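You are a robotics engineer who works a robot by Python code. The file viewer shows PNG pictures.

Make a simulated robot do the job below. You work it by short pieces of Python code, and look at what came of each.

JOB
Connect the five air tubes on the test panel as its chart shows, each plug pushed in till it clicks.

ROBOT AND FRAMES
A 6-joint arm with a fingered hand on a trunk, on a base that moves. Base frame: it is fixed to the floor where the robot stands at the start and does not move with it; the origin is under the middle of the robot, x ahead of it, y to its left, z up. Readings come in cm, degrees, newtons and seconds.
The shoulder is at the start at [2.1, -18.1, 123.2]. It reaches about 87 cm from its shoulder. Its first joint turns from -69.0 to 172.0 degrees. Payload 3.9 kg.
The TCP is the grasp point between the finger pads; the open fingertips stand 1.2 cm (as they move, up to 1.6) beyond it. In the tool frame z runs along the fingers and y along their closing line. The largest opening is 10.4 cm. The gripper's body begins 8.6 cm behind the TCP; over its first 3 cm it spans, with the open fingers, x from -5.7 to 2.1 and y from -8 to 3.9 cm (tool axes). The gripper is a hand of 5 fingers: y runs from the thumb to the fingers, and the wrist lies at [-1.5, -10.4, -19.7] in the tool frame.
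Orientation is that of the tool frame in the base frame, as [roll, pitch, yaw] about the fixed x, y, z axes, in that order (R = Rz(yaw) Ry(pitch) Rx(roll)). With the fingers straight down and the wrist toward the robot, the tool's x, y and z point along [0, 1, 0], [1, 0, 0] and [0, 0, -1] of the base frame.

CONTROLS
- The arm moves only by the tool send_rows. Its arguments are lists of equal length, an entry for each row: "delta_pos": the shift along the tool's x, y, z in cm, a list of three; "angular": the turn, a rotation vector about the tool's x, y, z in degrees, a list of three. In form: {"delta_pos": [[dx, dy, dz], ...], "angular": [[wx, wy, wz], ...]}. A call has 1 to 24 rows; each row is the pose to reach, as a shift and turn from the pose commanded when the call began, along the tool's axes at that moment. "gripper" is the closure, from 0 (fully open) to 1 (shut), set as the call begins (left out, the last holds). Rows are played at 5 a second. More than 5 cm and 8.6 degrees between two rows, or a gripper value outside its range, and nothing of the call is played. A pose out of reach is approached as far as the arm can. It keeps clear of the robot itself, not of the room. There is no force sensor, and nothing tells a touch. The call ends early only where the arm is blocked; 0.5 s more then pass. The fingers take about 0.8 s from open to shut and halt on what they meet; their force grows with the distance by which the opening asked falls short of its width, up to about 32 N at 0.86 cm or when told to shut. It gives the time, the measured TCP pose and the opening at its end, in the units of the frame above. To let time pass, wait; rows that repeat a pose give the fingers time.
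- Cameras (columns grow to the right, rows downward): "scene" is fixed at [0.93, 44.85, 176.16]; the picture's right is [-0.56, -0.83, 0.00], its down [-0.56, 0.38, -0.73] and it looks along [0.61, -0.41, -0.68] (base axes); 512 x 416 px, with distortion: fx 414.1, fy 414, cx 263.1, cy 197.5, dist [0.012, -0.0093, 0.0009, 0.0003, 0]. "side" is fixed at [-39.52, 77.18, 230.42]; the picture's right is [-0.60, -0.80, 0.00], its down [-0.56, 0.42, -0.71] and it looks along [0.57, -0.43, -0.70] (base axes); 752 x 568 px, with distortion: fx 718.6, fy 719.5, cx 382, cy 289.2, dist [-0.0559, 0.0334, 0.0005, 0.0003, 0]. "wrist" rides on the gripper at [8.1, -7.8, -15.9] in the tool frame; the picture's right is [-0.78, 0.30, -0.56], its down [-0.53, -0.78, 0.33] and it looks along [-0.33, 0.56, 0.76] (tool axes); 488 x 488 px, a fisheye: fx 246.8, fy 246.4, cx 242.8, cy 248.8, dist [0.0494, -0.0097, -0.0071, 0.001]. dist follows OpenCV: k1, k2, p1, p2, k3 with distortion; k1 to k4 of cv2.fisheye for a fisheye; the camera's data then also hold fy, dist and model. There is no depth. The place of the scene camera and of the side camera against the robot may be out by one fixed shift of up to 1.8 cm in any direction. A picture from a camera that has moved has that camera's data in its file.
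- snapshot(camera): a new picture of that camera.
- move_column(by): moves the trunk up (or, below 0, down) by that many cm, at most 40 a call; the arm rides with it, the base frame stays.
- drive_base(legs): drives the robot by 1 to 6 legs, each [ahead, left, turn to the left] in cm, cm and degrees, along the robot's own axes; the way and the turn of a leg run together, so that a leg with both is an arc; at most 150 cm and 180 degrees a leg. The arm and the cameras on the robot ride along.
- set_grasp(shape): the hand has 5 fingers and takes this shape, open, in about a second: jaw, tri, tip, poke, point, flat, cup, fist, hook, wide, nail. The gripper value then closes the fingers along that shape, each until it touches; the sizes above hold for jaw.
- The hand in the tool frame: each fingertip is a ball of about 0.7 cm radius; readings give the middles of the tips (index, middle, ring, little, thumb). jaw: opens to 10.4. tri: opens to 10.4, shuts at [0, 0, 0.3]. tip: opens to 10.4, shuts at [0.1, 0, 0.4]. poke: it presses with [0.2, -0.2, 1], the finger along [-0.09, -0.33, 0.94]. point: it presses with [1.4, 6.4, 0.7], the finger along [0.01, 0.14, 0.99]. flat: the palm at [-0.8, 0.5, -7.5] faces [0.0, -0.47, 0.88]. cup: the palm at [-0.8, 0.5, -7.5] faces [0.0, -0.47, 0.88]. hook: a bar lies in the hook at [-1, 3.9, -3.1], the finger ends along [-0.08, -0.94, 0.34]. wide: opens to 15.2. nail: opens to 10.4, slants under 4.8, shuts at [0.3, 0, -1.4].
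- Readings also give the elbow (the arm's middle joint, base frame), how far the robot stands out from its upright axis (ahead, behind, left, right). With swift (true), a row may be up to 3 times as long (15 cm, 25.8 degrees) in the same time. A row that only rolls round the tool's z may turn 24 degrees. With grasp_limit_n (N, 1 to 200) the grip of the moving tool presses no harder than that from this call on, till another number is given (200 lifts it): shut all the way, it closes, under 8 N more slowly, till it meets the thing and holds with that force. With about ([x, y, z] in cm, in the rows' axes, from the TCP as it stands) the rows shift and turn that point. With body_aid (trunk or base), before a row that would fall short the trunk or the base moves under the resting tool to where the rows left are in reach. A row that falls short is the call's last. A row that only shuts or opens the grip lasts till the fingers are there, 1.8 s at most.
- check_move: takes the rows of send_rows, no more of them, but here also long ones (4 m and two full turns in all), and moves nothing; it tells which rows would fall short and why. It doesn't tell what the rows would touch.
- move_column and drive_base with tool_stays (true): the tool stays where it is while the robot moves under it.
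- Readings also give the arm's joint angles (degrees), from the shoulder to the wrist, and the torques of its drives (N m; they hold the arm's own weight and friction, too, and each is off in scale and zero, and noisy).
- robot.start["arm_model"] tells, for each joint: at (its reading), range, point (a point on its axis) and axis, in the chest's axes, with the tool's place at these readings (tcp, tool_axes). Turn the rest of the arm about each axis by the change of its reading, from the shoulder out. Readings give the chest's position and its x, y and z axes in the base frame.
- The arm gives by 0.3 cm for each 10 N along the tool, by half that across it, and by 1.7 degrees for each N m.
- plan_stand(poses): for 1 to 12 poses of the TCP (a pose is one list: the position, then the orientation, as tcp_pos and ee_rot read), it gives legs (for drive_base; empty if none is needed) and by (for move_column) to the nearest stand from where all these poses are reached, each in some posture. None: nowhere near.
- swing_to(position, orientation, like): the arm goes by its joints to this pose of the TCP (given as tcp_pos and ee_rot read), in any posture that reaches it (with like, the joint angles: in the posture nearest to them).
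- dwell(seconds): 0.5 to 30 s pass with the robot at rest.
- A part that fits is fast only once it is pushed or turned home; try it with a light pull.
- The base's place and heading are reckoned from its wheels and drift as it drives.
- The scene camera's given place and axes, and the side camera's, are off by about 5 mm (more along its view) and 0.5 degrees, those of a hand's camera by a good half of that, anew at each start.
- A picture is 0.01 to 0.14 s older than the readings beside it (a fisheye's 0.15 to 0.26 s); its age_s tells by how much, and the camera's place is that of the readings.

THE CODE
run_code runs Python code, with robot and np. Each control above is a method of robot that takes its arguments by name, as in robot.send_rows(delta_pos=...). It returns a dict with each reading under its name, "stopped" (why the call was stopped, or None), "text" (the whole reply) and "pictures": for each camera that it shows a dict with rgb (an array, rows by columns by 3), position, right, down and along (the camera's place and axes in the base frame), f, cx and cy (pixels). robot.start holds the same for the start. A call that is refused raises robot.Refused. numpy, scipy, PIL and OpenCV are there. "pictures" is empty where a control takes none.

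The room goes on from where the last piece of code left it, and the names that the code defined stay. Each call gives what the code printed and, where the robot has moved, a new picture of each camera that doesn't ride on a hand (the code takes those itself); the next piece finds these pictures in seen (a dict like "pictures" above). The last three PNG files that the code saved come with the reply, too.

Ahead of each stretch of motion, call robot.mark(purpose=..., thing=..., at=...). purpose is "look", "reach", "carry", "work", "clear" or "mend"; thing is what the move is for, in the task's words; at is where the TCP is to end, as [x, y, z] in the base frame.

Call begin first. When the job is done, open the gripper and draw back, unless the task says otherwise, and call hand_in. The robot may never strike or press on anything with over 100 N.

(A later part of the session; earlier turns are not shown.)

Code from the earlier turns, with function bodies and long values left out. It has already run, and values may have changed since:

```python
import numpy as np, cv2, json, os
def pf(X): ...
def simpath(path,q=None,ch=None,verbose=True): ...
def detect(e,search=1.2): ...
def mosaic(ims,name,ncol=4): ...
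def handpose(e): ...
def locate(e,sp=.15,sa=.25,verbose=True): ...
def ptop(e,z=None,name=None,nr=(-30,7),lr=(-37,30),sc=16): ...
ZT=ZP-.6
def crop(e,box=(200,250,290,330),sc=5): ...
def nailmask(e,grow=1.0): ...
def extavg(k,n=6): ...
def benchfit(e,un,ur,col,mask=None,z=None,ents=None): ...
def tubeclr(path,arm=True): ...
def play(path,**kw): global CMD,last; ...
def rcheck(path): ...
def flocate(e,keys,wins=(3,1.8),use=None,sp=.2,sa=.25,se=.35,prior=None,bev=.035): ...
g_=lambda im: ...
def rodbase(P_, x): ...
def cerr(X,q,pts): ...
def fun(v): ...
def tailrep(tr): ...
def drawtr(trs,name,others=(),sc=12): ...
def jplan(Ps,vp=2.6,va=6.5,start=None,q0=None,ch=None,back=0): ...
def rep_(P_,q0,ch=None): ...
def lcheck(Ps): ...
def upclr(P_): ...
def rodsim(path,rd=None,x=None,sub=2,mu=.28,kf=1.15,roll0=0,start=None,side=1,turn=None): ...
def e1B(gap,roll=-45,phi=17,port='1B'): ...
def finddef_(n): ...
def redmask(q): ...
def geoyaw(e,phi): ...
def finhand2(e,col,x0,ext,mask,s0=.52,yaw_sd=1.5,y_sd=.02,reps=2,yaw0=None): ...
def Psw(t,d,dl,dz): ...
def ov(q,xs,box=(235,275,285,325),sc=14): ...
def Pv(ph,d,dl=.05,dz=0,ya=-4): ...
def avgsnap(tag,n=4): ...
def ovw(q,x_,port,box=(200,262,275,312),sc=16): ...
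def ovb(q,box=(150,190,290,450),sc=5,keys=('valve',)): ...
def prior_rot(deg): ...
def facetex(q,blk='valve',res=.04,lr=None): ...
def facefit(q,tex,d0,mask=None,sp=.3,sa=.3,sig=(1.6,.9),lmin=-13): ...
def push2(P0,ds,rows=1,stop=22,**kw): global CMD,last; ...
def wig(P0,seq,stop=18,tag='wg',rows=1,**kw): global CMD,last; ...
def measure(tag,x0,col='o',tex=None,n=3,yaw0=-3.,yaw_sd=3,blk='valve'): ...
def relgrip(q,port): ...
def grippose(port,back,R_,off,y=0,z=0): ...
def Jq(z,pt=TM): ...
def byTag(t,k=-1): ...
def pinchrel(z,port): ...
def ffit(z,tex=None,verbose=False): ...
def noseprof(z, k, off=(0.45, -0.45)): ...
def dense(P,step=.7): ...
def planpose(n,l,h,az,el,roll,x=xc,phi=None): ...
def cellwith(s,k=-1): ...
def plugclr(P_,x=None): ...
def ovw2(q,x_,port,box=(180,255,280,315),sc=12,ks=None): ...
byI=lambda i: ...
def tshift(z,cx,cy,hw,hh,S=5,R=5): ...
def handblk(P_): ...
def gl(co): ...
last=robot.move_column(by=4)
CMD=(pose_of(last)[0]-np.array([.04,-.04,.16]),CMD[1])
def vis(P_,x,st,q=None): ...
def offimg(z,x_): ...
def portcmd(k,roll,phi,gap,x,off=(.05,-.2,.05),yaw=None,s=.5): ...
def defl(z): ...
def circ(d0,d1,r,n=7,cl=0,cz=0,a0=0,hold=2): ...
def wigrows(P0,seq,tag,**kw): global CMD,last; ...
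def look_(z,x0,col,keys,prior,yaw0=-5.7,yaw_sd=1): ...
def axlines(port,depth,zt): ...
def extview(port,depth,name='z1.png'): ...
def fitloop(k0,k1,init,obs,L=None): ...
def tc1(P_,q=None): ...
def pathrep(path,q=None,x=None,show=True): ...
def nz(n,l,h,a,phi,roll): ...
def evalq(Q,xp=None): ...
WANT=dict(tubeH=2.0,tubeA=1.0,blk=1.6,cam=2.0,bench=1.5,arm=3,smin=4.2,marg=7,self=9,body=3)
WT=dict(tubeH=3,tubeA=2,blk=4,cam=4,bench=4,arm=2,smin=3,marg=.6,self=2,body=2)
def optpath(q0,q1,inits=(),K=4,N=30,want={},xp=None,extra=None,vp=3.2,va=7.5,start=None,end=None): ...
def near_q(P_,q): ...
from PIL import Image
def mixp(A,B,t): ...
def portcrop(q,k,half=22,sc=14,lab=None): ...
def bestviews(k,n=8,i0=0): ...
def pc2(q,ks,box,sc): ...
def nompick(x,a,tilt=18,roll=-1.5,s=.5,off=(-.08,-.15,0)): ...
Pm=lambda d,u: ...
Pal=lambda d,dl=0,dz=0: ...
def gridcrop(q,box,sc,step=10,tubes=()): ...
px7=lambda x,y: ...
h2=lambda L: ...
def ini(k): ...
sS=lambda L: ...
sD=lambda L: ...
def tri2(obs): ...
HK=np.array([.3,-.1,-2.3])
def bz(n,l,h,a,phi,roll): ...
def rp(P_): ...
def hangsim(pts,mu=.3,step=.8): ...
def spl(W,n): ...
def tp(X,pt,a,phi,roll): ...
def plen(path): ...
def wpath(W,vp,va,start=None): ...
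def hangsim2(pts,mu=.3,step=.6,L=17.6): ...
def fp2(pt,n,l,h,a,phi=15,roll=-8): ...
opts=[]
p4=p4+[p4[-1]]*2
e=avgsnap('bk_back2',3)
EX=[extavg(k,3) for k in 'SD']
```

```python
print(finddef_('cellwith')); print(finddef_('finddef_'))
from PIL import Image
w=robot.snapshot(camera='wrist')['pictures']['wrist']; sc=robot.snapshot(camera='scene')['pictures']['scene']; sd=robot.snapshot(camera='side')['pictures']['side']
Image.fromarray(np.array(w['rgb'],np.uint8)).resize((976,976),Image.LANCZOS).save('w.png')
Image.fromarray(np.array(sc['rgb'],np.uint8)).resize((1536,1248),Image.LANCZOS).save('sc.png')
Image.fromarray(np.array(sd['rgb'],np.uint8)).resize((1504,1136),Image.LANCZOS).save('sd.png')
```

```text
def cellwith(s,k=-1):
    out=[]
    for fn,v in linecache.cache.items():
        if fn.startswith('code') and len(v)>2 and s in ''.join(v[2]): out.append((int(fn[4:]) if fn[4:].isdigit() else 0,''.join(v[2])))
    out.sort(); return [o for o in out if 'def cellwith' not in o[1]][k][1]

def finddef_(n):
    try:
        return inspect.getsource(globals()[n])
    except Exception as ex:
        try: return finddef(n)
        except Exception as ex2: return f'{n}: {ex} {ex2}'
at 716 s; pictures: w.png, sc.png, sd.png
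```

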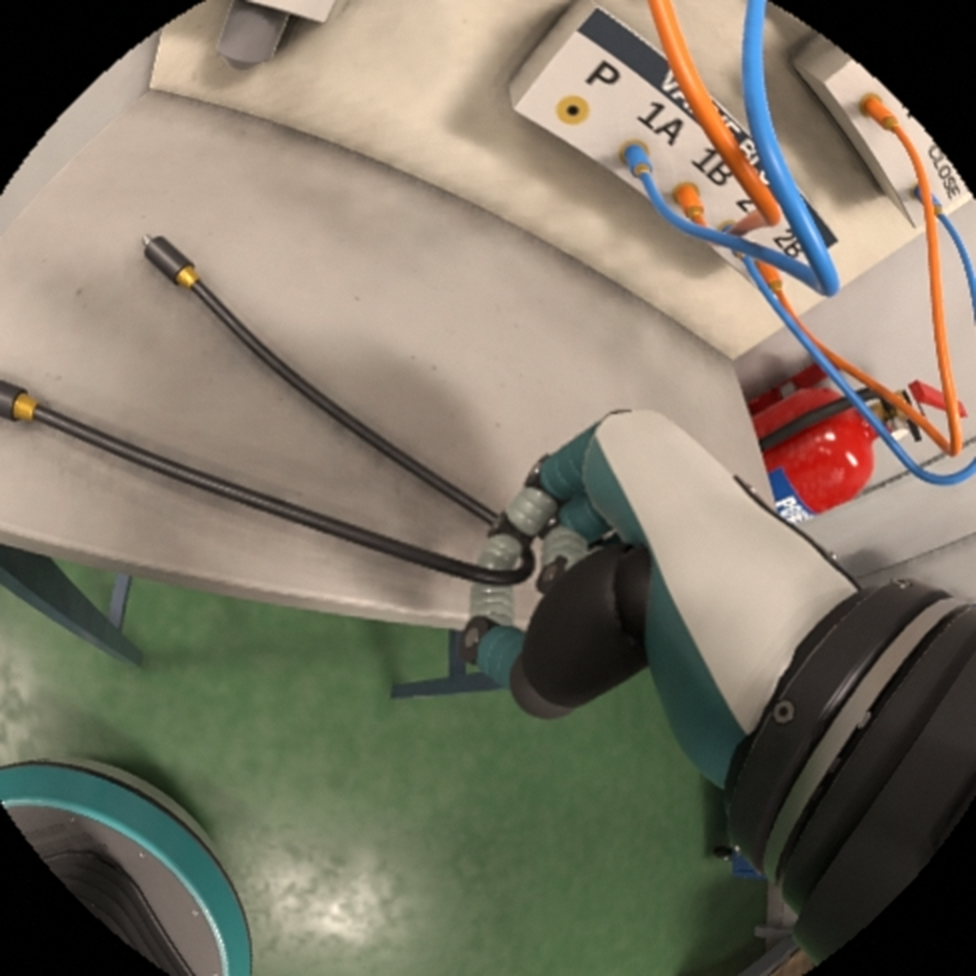

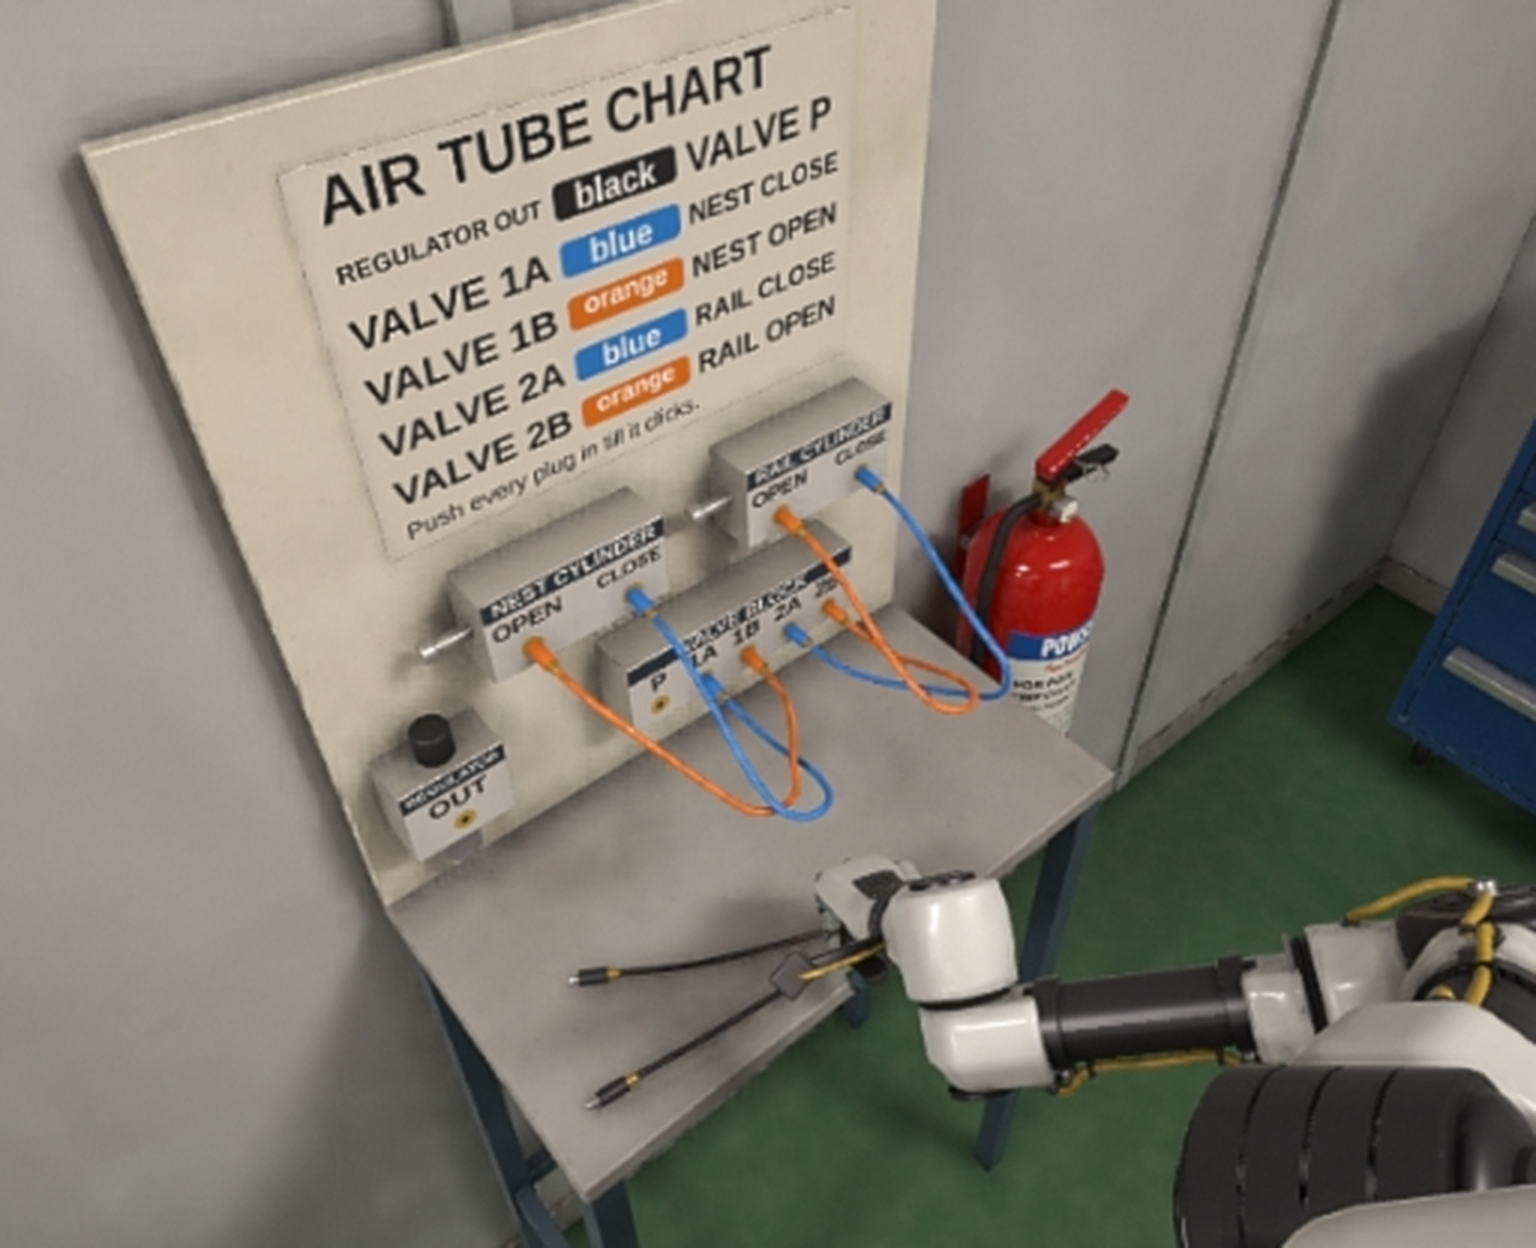

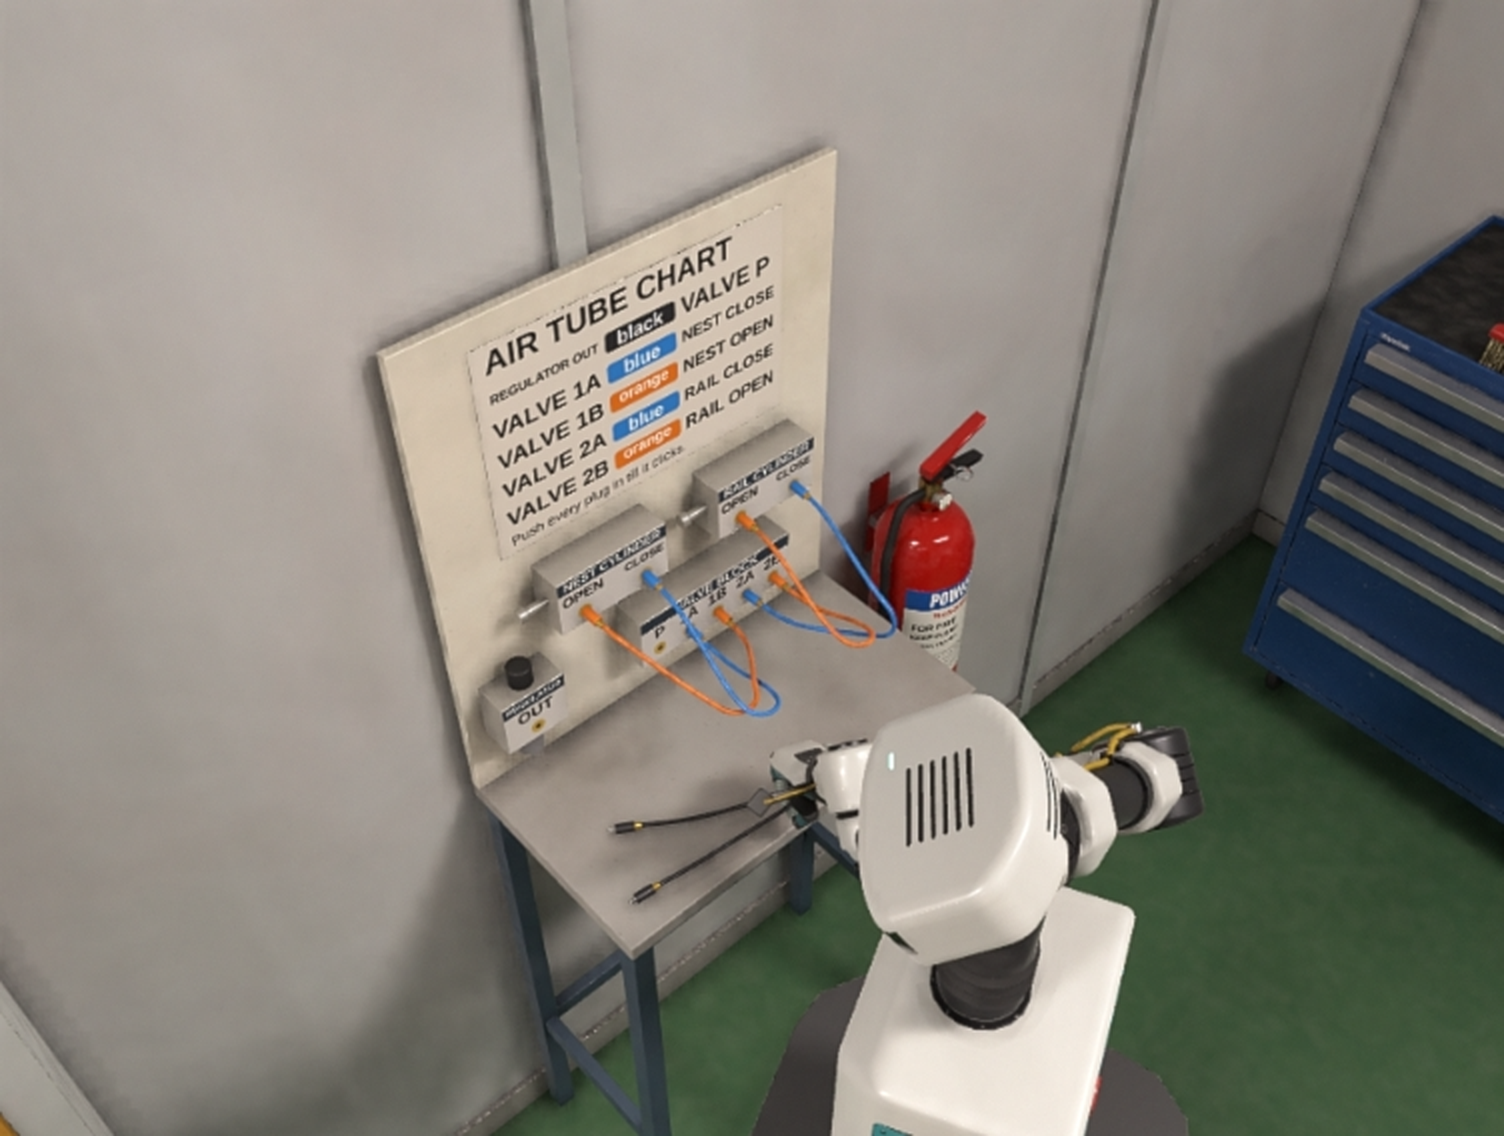

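```python
import linecache
cs=sorted([(int(fn[4:]),''.join(v[2])) for fn,v in linecache.cache.items() if fn.startswith('code') and fn[4:].isdigit() and len(v)>2])
print(len(cs),cs[-1][0])
for i,c in cs[-8:-2]: print('#####',i); print(c[:1500])
e=avgsnap('kc0',8) if 'avgsnap' in globals() else None
Image.fromarray(g_(crop(e,(190,220,310,350),8))).save('z0.png')
```

```text
500 499
##### 492
assert 'every row' in rcheck(back)
play(back)
e=avgsnap('bk_back',3); EX=[extavg(k,3) for k in 'SD']
Image.fromarray(e['rgb']).resize((976,976),Image.LANCZOS).save('w.png')
Image.fromarray(np.hstack([gridcrop(EX[0],(150,270,280,380),7,10),gridcrop(EX[1],(270,360,400,470),7,10)])).save('z1.png')

##### 493
g0=pf(CMD[0]+CMD[1]@HK)-[0,0,ZT]
W4=[(*g0,85,10,-2),(-25.6,4,3.9,85,10,-2),(-24.8,.5,3.9,85,10,-1)]
p4,Dl=wpath(W4,1.5,6); p4+=[p4[-1]]*2; rows,qn=simpath(p4); tc_=tubeclr(p4); print(tc_)
assert rows[:,9].min()>3 and min(v[0] for v in tc_.values())>1.5 and 'every row' in rcheck(p4)
robot.mark(purpose='mend',thing='black tube: draw its overhanging plug back onto the bench',at=list(map(float,p4[-1][0])))
play(p4)
e=avgsnap('bk_back2',3); EX=[extavg(k,3) for k in 'SD']
Image.fromarray(e['rgb']).resize((976,976),Image.LANCZOS).save('w.png')
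ptop(EX[0],name='z1.png',nr=(-32,6),lr=(-8,32),sc=22,z=ZT+.4)

##### 494
opts=[]
for a in (55,62,70,78):
    for tl in (-5,3,10):
        W4=[(*g0,85,10,-2),(-25.6,4,3.9,(85+a)/2,(10+tl)/2,-2),(-24.6,.7,3.9,a,tl,-1)]
        p4,Dl=wpath(W4,1.5,5)
        with contextlib.redirect_stdout(io.StringIO()): rows,qn=simpath(p4)
        tc_=tubeclr(p4); opts.append((a,tl,round(float(rows[:,9].min()),1),min(v[0] for v in tc_.values()),p4)); print(opts[-1][:4])

##### 495
p4=[o for o in opts if o[:2]==(70,3)][0][4]; p4=p4+[p4[-1]]*2; assert 'every row' in rcheck(p4)
robot.mark(purpose='mend',thing='black tube: draw its overhanging plug back onto the bench',at=list(map(float,p4[-1][0])))
play(p4)
e=avgsnap('bk_back2',3); EX=[extavg(k,3) for k in 'SD']
Image.fromarray(e['rgb']).resize((976,976),Image.LANCZOS).save('w.png')
ptop(EX[0],name='z1.png',nr=(-32,6),lr=(-8,32),sc=22,z=ZT+.4)

##### 496

import inspect,time
print(time.strftime('%H:%M:%S',time.gmtime()))
for nm in ['bz','wpath','play','smooth','nompick','pickpose','benchfit','seatrep','finhand2','optpath','portcmd','pathrep','rcheck','tubeclr']:
    try:
        print(finddef_(nm))
    except Exception as ex:
        print(nm,ex)
    print('-----')

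##### 497

for nm in ['snap','avgsnap','extavg','ptop','mosaic','crop','g_','circ','wigrows','look_','aim','pivot','extview','tiprep','ovw2','mixp','flocate','locate','detect','grippose']:
    try:
        print(finddef_(nm))
    except Exception as ex:
        print(nm,ex)
print(last['text'])
at 716 s; pictures: z0.png
```

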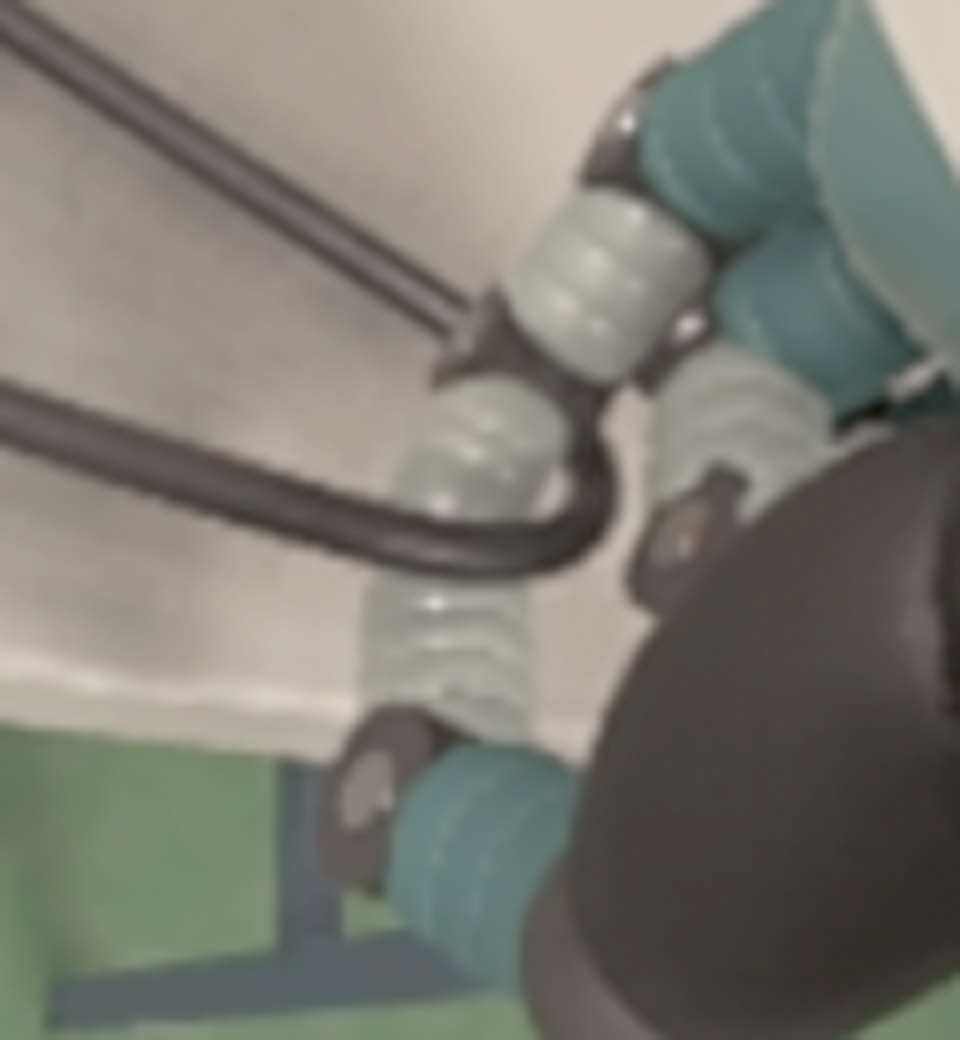

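```python
import contextlib,io
g0=pf(CMD[0]+CMD[1]@HK)-[0,0,ZT]; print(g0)
for (a,tl) in ((70,3),(62,3),(62,10),(55,8),(55,15)):
  for ro in (-1,-8):
    WA=[(*g0,70,3,-1),(-23.4,.5,3.8,(70+a)/2,(3+tl)/2,-1),(-22.4,.3,3.8,a,tl,-1)]
    pA,_=wpath(WA,1.5,5)
    WB=[WA[-1],(-21.3,.3,4.4,a,tl,(ro-1)/2),(-20.4,.4,5.4,a,tl,ro)]
    pB,_=wpath(WB,1.0,5,start=pA[-1])
    with contextlib.redirect_stdout(io.StringIO()): rows,qn=simpath(pA+pB)
    print(a,tl,ro,len(pA),len(pB),'smin %.1f'%rows[:,9].min(),tubeclr(pA+pB))
print(finddef_('handpts')); print(finddef_('toolR')); print(finddef_('toolRy'))
```

```text
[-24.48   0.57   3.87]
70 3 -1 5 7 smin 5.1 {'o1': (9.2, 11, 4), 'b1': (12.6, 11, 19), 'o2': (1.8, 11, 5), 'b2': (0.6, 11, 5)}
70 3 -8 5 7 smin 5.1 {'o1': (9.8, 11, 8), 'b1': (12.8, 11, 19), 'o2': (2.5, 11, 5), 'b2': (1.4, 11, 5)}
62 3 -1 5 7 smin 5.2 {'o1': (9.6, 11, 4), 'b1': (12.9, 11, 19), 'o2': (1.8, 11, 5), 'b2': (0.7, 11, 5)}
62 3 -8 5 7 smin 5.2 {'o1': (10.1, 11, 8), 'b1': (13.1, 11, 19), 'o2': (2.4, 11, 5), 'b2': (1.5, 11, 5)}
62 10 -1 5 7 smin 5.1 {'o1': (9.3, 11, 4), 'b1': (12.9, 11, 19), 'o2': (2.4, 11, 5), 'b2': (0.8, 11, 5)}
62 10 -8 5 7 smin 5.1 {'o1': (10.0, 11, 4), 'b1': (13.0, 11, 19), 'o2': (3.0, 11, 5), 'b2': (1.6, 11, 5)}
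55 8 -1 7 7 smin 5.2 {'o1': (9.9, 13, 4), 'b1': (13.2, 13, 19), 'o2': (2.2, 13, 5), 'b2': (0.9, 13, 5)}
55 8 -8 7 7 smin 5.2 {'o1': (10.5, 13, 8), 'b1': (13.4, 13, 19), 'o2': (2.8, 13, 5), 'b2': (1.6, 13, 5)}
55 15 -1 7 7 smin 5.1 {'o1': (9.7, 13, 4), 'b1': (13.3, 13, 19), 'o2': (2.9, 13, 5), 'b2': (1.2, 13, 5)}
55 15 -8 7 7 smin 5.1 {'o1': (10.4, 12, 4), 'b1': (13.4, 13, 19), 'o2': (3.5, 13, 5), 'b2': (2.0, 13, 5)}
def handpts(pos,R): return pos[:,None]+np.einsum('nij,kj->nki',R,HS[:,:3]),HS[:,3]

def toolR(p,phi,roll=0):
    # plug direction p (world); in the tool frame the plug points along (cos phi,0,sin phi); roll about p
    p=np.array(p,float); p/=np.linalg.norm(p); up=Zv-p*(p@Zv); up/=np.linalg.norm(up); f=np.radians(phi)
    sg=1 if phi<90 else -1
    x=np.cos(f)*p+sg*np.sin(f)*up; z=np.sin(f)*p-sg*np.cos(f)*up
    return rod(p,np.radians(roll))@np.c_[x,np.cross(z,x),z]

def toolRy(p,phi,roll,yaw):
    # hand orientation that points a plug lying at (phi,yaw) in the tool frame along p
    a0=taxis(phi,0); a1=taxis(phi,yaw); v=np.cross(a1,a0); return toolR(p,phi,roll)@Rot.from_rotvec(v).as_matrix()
at 716 s; pictures: none, as the robot has not moved
```

```python
WA=[(*g0,70,3,-1),(-23.4,.7,3.7,66,5,-2),(-22.5,.8,3.6,62,8,-4)]
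pA,_=wpath(WA,1.5,5)
WB=[WA[-1],(-21.6,1.0,4.3,62,8,-7),(-20.8,1.2,5.2,62,8,-9)]
pB,_=wpath(WB,1.0,5,start=pA[-1]); pB+=[pB[-1]]*2
rows,qn=simpath(pA+pB); tc_=tubeclr(pA+pB); print(tc_,rows[:,9].min())
assert rows[:,9].min()>3 and min(v[0] for v in tc_.values())>1.5 and 'every row' in rcheck(pA+pB)
robot.mark(purpose='mend',thing='black tube: lay its bend down on the bench and let go',at=list(map(float,pB[-1][0])))
play(pA); play(pB,gripper=.25,grasp_limit_n=200)
e=avgsnap('bk_rel',3); EX=[extavg(k,3) for k in 'SD']
Image.fromarray(e['rgb']).resize((976,976),Image.LANCZOS).save('w.png')
ptop(EX[0],name='z1.png',nr=(-32,6),lr=(-8,32),sc=22,z=ZT+.4); print(last['fingertips'])
```

```text
q_end [-29.  42. 107. -10. -56.  90.] err 0.00 armclr 15.4 handclr 1.9 smin 5.2 maxstep 2 margin 30
{'o1': (11.0, 13, 8), 'b1': (14.0, 13, 19), 'o2': (3.2, 13, 5), 'b2': (2.3, 13, 5)} 5.202078322087853
check: every row is in reach | fingertips at the last pose, as now bent (base frame): [[45.8, 14.3, 90.4], [44.0, 12.9, 94.6], [43.1, 11.5, 94.9], [42.4, 10.4, 95.3], [44.9, 14.4, 90.3]]
t 717.6 stop None tcp [43.93 13.51 87.32] err(n,l,z) [ 0.06 -0.21 -0.06] rot err [-0.04 -0.16  0.03] gap 0.0 tips [0.39, 0.25, -1.27] [0.18, -0.52, -1.38]
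   q [-32.3, 44.2, 0.0, 108.4, -5.4, -55.4, 90.7] tq [1.65, 8.84, 0.94, 4.94, -1.34, 0.13, 0.12]
t 719.5 stop None tcp [45.65 14.19 88.92] err(n,l,z) [-0.03 -0.02 -0.1 ] rot err [-0.01 -0.01  0.15] gap 7.95 tips [-0.04, 4.62, 0.36] [-0.02, -4.67, 0.31]
   q [-29.7, 42.6, 0.0, 107.9, -10.5, -56.0, 90.6] tq [2.21, 9.1, 1.05, 4.73, -1.18, 0.07, 0.09]
[[-0.04, 4.62, 0.36], [-0.93, -0.46, -4.59], [-2.42, -0.66, -5.52], [-3.6, -0.77, -6.16], [-0.02, -4.67, 0.31]]
at 720 s; pictures: scene, side, w.png, z1.png
```

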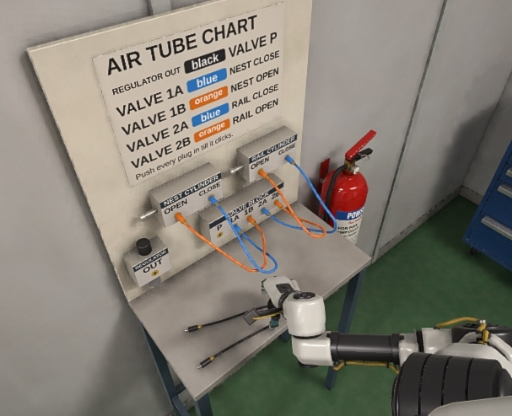

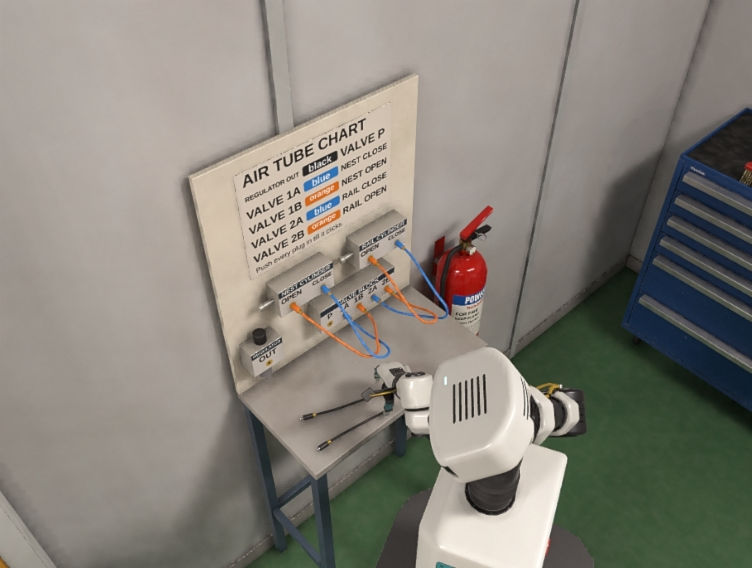

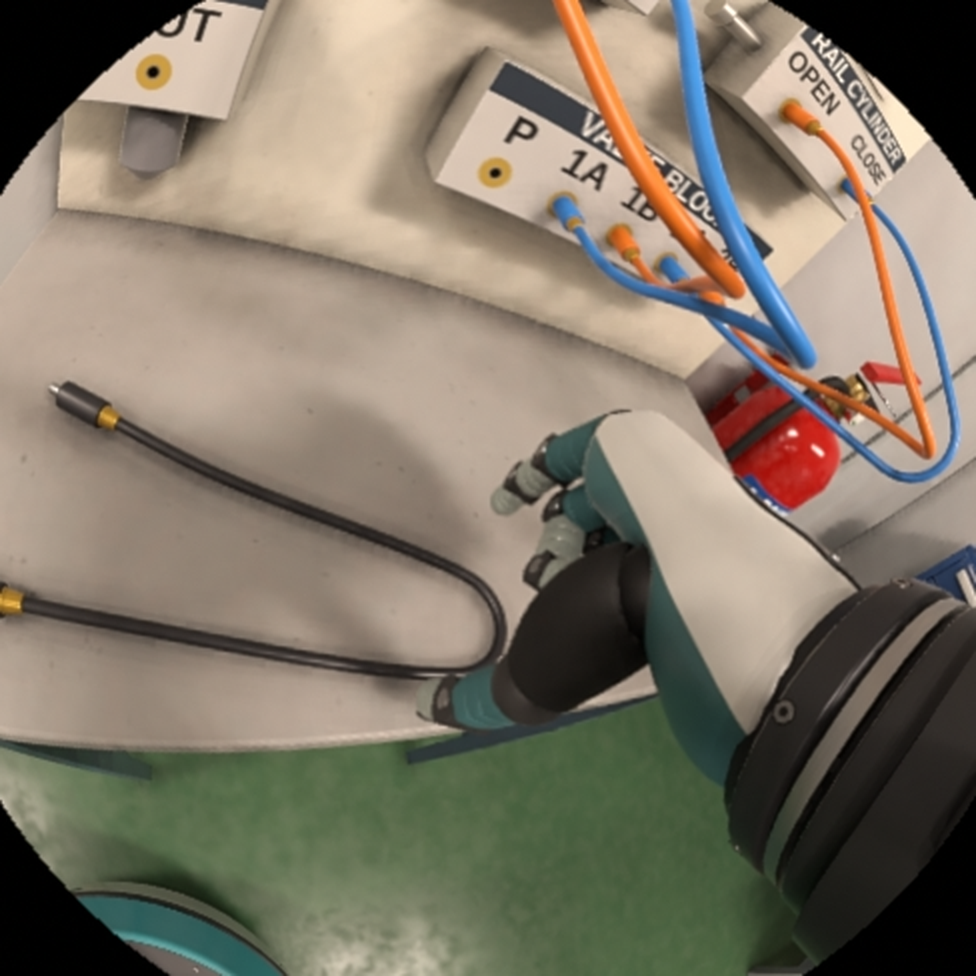

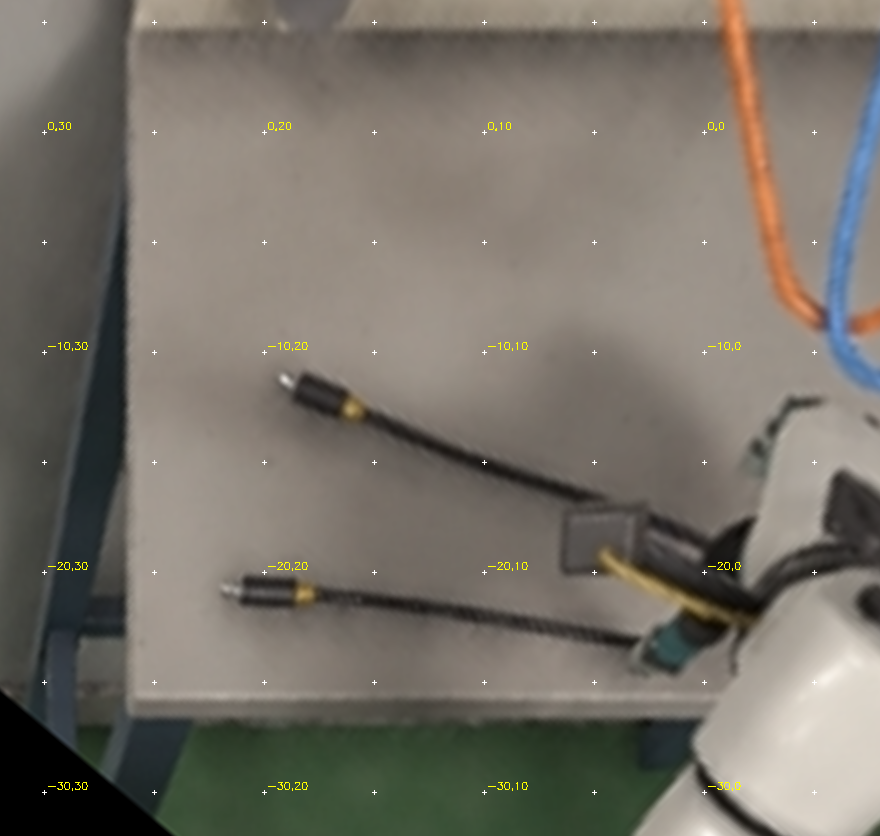

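```python
detect(e); locate(e); flocate(e,['reg','valve'])
im1=ptop(e,nr=(-32,6),lr=(-8,32),sc=22,z=ZT+.26); im2=ptop(EX[0],nr=(-32,6),lr=(-8,32),sc=22,z=ZT+.26)
Image.fromarray(np.hstack([im1,im2])).save('z1.png')
hp_,hR=handpose(e); print([ (pf(hp_+hR@t)-[0,0,ZT]).round(1) for t in e['tips']])
xo,ims=benchfit(e,(29.5,196),(57,211),'k',nailmask(e))
mosaic(ims,'z0.png') if isinstance(ims,list) else None
print(cellwith('seatrep(e',-2)[:1500])
```

```text
locate ['P', 'OUT'] res px 0.0 corr [-0.08 -0.1   0.06  0.07 -0.04 -0.17] hand-cmd(n,l,z) [-0.13 -0.11 -0.04] [ 0.06 -0.05 -0.02]
flocate n 52 corr [-0.1  -0.17  0.08  0.01 -0.04 -0.05] hand-cmd [-0.14 -0.18 -0.01] sd [0.04 0.1  0.1 ]
[array([-16.3,  -1.5,   3.3]), array([-22.1,  -0.2,   7.2]), array([-23.2,  -1.4,   7.8]), array([-23.9,  -2.5,   8.3]), array([-24.4,   2.9,   1.8])]
plug n,l,h [-12.01  17.26   0.52] dir 65.7 el -2.2
detect(e); locate(e,sp=.25); flocate(e,['reg','valve'],prior=PRM[f"p{e['i']}"],sp=.25)
xo,ims=benchfit(e,(195,281),(224,290),'b',nailmask(e)); ePre=e
tq0=np.array(last['joint torques']); a_=axis(xo[3],0); azp=(xo[3]-AZ+180)%360-180
Ps_=pickpose(xo,e,azp-3.5,18,roll=-1.5,s=.57,du=ZT+.48-xo[2]); L1=(Ps_[0]+.7*Zv-.25*a_,Ps_[1])
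path=smooth([L1,Ps_],1.0,5,ease=False)+[Ps_]*2; simpath(path); print([tc1(p) for p in path]); print(pf(Ps_[0])-pf(CMD[0]))
assert abs(azp-68)<10 and np.linalg.norm(Ps_[0]-CMD[0])<4
play(path,gripper=.755)
e=avgsnap('b2tseat',2); detect(e); locate(e,sp=.25); flocate(e,['reg','valve'],prior=PRM[f"p{e['i']}"],sp=.25)
un,ur=proj(calcam(e),[xo[:3]+1.2*a_,xo[:3]-1.2*a_]); x2,ims2=benchfit(e,un,ur,'b',mask=nailmask(e)); seatrep(e,x2); eS_=e
Image.fromarray(np.hstack([cv2.resize(ims[0],(600,600)),cv2.resize(ims2[0],(600,600))])).save('z1.png')
at 720 s; pictures: z1.png, z0.png
```

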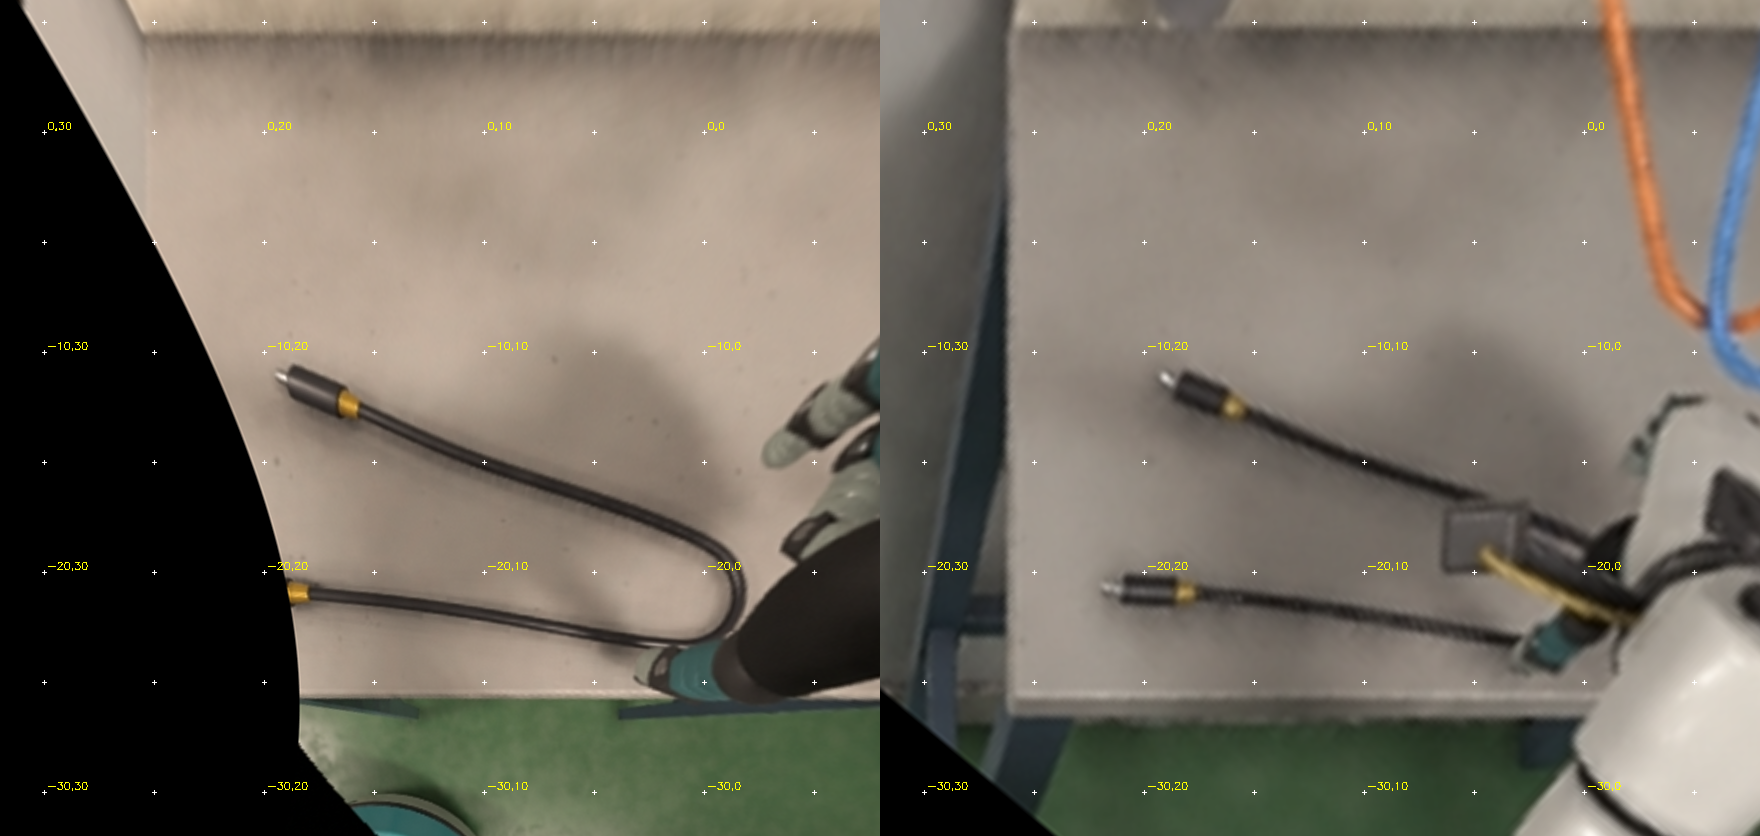

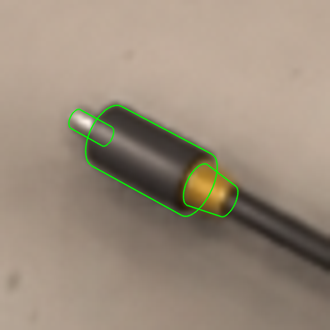

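```python
print(finddef_('rodsim')); print(cellwith('rodsim(',-2)[:2500]); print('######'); print(cellwith('optpath(q0',-2)[:2500]); print(finddef_('jplan')); print(finddef_('ikc')); print(finddef_('tc1'))
```

```text
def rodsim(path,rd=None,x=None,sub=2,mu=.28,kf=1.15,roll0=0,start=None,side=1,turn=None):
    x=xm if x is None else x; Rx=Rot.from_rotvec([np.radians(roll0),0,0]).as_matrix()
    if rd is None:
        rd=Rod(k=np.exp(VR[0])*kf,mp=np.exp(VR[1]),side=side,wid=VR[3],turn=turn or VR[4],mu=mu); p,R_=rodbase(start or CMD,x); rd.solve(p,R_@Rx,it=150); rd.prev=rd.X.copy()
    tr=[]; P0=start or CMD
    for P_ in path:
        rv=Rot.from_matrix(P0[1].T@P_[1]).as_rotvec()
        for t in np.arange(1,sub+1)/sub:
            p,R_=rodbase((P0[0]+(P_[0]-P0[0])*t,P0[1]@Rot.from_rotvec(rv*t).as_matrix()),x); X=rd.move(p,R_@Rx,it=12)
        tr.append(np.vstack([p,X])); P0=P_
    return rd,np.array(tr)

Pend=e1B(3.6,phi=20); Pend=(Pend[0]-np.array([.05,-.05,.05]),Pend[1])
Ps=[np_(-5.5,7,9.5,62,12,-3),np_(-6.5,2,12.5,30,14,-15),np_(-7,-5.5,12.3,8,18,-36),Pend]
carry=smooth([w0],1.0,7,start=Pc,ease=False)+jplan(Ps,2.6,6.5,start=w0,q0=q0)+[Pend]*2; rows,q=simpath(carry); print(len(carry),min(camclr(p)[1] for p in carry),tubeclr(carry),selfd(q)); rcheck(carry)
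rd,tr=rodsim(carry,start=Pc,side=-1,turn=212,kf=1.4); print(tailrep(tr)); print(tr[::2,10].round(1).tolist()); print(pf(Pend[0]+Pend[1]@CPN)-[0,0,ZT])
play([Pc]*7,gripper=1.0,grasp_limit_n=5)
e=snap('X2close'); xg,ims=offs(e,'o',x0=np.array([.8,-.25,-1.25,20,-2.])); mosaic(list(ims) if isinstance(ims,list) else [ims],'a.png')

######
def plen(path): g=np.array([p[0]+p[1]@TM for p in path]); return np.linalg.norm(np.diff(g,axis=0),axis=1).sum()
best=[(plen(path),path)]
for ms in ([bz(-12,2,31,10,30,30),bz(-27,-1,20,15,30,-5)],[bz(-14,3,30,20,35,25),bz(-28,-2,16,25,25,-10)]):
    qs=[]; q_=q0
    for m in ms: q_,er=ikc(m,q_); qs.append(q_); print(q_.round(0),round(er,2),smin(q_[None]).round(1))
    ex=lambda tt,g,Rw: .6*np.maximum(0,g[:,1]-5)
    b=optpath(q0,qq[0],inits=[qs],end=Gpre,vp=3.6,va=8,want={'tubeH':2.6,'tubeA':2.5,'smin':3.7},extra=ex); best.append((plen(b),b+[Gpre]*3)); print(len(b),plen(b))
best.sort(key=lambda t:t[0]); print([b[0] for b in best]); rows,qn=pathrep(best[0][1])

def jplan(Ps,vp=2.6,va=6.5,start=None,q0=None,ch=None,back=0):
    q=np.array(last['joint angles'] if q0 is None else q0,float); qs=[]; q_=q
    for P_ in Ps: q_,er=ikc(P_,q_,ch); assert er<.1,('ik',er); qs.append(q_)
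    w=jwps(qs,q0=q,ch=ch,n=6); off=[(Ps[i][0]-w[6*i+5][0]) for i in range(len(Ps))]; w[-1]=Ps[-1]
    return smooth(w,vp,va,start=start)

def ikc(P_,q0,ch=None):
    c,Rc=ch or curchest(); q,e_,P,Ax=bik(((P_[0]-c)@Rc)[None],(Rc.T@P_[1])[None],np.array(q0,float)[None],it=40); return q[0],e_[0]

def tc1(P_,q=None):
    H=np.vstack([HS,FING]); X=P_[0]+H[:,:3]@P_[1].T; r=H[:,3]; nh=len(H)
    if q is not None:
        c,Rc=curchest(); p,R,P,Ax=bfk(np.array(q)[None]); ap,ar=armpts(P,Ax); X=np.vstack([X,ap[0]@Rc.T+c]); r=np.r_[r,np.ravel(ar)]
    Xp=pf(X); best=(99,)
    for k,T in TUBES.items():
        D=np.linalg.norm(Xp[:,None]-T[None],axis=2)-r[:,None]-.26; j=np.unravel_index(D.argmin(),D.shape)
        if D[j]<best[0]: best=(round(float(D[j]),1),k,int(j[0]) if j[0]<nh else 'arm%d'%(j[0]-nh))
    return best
at 720 s; pictures: none, as the robot has not moved
```

```python
print(cellwith('portcmd(',-3)[:2200]); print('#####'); print(finddef_('evalq')); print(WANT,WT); print(finddef_('Rod')[:3500]); print(finddef_('rodbase'),finddef_('tailrep'))
```

```text
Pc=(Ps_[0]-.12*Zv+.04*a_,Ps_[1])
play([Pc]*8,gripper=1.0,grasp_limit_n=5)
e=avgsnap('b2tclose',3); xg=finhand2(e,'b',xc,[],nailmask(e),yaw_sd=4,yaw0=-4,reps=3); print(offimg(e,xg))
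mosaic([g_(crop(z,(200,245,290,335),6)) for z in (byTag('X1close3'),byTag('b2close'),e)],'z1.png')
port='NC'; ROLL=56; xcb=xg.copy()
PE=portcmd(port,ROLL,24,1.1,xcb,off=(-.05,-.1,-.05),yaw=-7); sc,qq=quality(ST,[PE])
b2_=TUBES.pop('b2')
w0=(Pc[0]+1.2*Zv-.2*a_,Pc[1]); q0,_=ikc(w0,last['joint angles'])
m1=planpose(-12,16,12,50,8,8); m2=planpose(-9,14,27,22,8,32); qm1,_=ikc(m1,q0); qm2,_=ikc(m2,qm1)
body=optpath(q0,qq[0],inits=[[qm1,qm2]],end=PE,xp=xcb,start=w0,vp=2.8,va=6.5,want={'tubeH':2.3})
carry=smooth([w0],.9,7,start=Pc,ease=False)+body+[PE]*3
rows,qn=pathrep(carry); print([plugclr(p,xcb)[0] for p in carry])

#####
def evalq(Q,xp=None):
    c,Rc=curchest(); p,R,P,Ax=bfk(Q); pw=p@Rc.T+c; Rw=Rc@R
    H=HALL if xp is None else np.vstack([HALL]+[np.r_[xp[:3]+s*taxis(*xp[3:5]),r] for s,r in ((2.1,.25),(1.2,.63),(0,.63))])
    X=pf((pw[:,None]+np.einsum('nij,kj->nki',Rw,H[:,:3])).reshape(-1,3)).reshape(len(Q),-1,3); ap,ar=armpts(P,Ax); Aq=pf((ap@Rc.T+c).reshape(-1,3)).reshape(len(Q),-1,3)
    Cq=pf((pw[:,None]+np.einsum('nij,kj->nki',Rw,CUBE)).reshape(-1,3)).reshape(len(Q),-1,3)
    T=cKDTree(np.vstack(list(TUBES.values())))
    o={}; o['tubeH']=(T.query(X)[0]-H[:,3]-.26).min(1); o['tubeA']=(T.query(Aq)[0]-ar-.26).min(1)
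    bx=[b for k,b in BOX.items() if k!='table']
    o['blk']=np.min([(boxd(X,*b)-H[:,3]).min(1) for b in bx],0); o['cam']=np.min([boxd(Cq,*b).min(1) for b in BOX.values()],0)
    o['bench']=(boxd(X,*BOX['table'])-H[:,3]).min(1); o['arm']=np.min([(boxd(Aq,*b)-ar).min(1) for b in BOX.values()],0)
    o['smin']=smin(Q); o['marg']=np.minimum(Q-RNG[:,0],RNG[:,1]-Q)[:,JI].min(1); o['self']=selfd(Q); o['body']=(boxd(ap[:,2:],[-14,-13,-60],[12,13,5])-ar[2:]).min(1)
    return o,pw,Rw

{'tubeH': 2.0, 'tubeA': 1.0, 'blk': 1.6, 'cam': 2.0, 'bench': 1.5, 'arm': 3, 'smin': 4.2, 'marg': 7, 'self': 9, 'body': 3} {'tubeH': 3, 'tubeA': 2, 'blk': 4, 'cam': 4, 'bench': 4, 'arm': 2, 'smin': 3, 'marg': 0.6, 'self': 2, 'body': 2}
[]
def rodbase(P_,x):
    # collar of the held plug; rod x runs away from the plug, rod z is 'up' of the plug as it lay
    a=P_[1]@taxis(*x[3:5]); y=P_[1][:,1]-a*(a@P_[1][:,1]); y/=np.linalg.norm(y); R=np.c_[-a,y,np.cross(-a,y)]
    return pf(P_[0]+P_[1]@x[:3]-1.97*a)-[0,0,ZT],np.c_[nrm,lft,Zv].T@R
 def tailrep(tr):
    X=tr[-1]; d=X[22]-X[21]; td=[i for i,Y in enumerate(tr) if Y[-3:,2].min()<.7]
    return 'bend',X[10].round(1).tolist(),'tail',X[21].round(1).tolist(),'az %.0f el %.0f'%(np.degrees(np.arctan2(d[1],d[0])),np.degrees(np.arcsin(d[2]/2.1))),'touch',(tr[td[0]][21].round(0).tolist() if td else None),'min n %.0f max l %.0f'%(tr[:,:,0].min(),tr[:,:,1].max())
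at 720 s; pictures: none, as the robot has not moved
```

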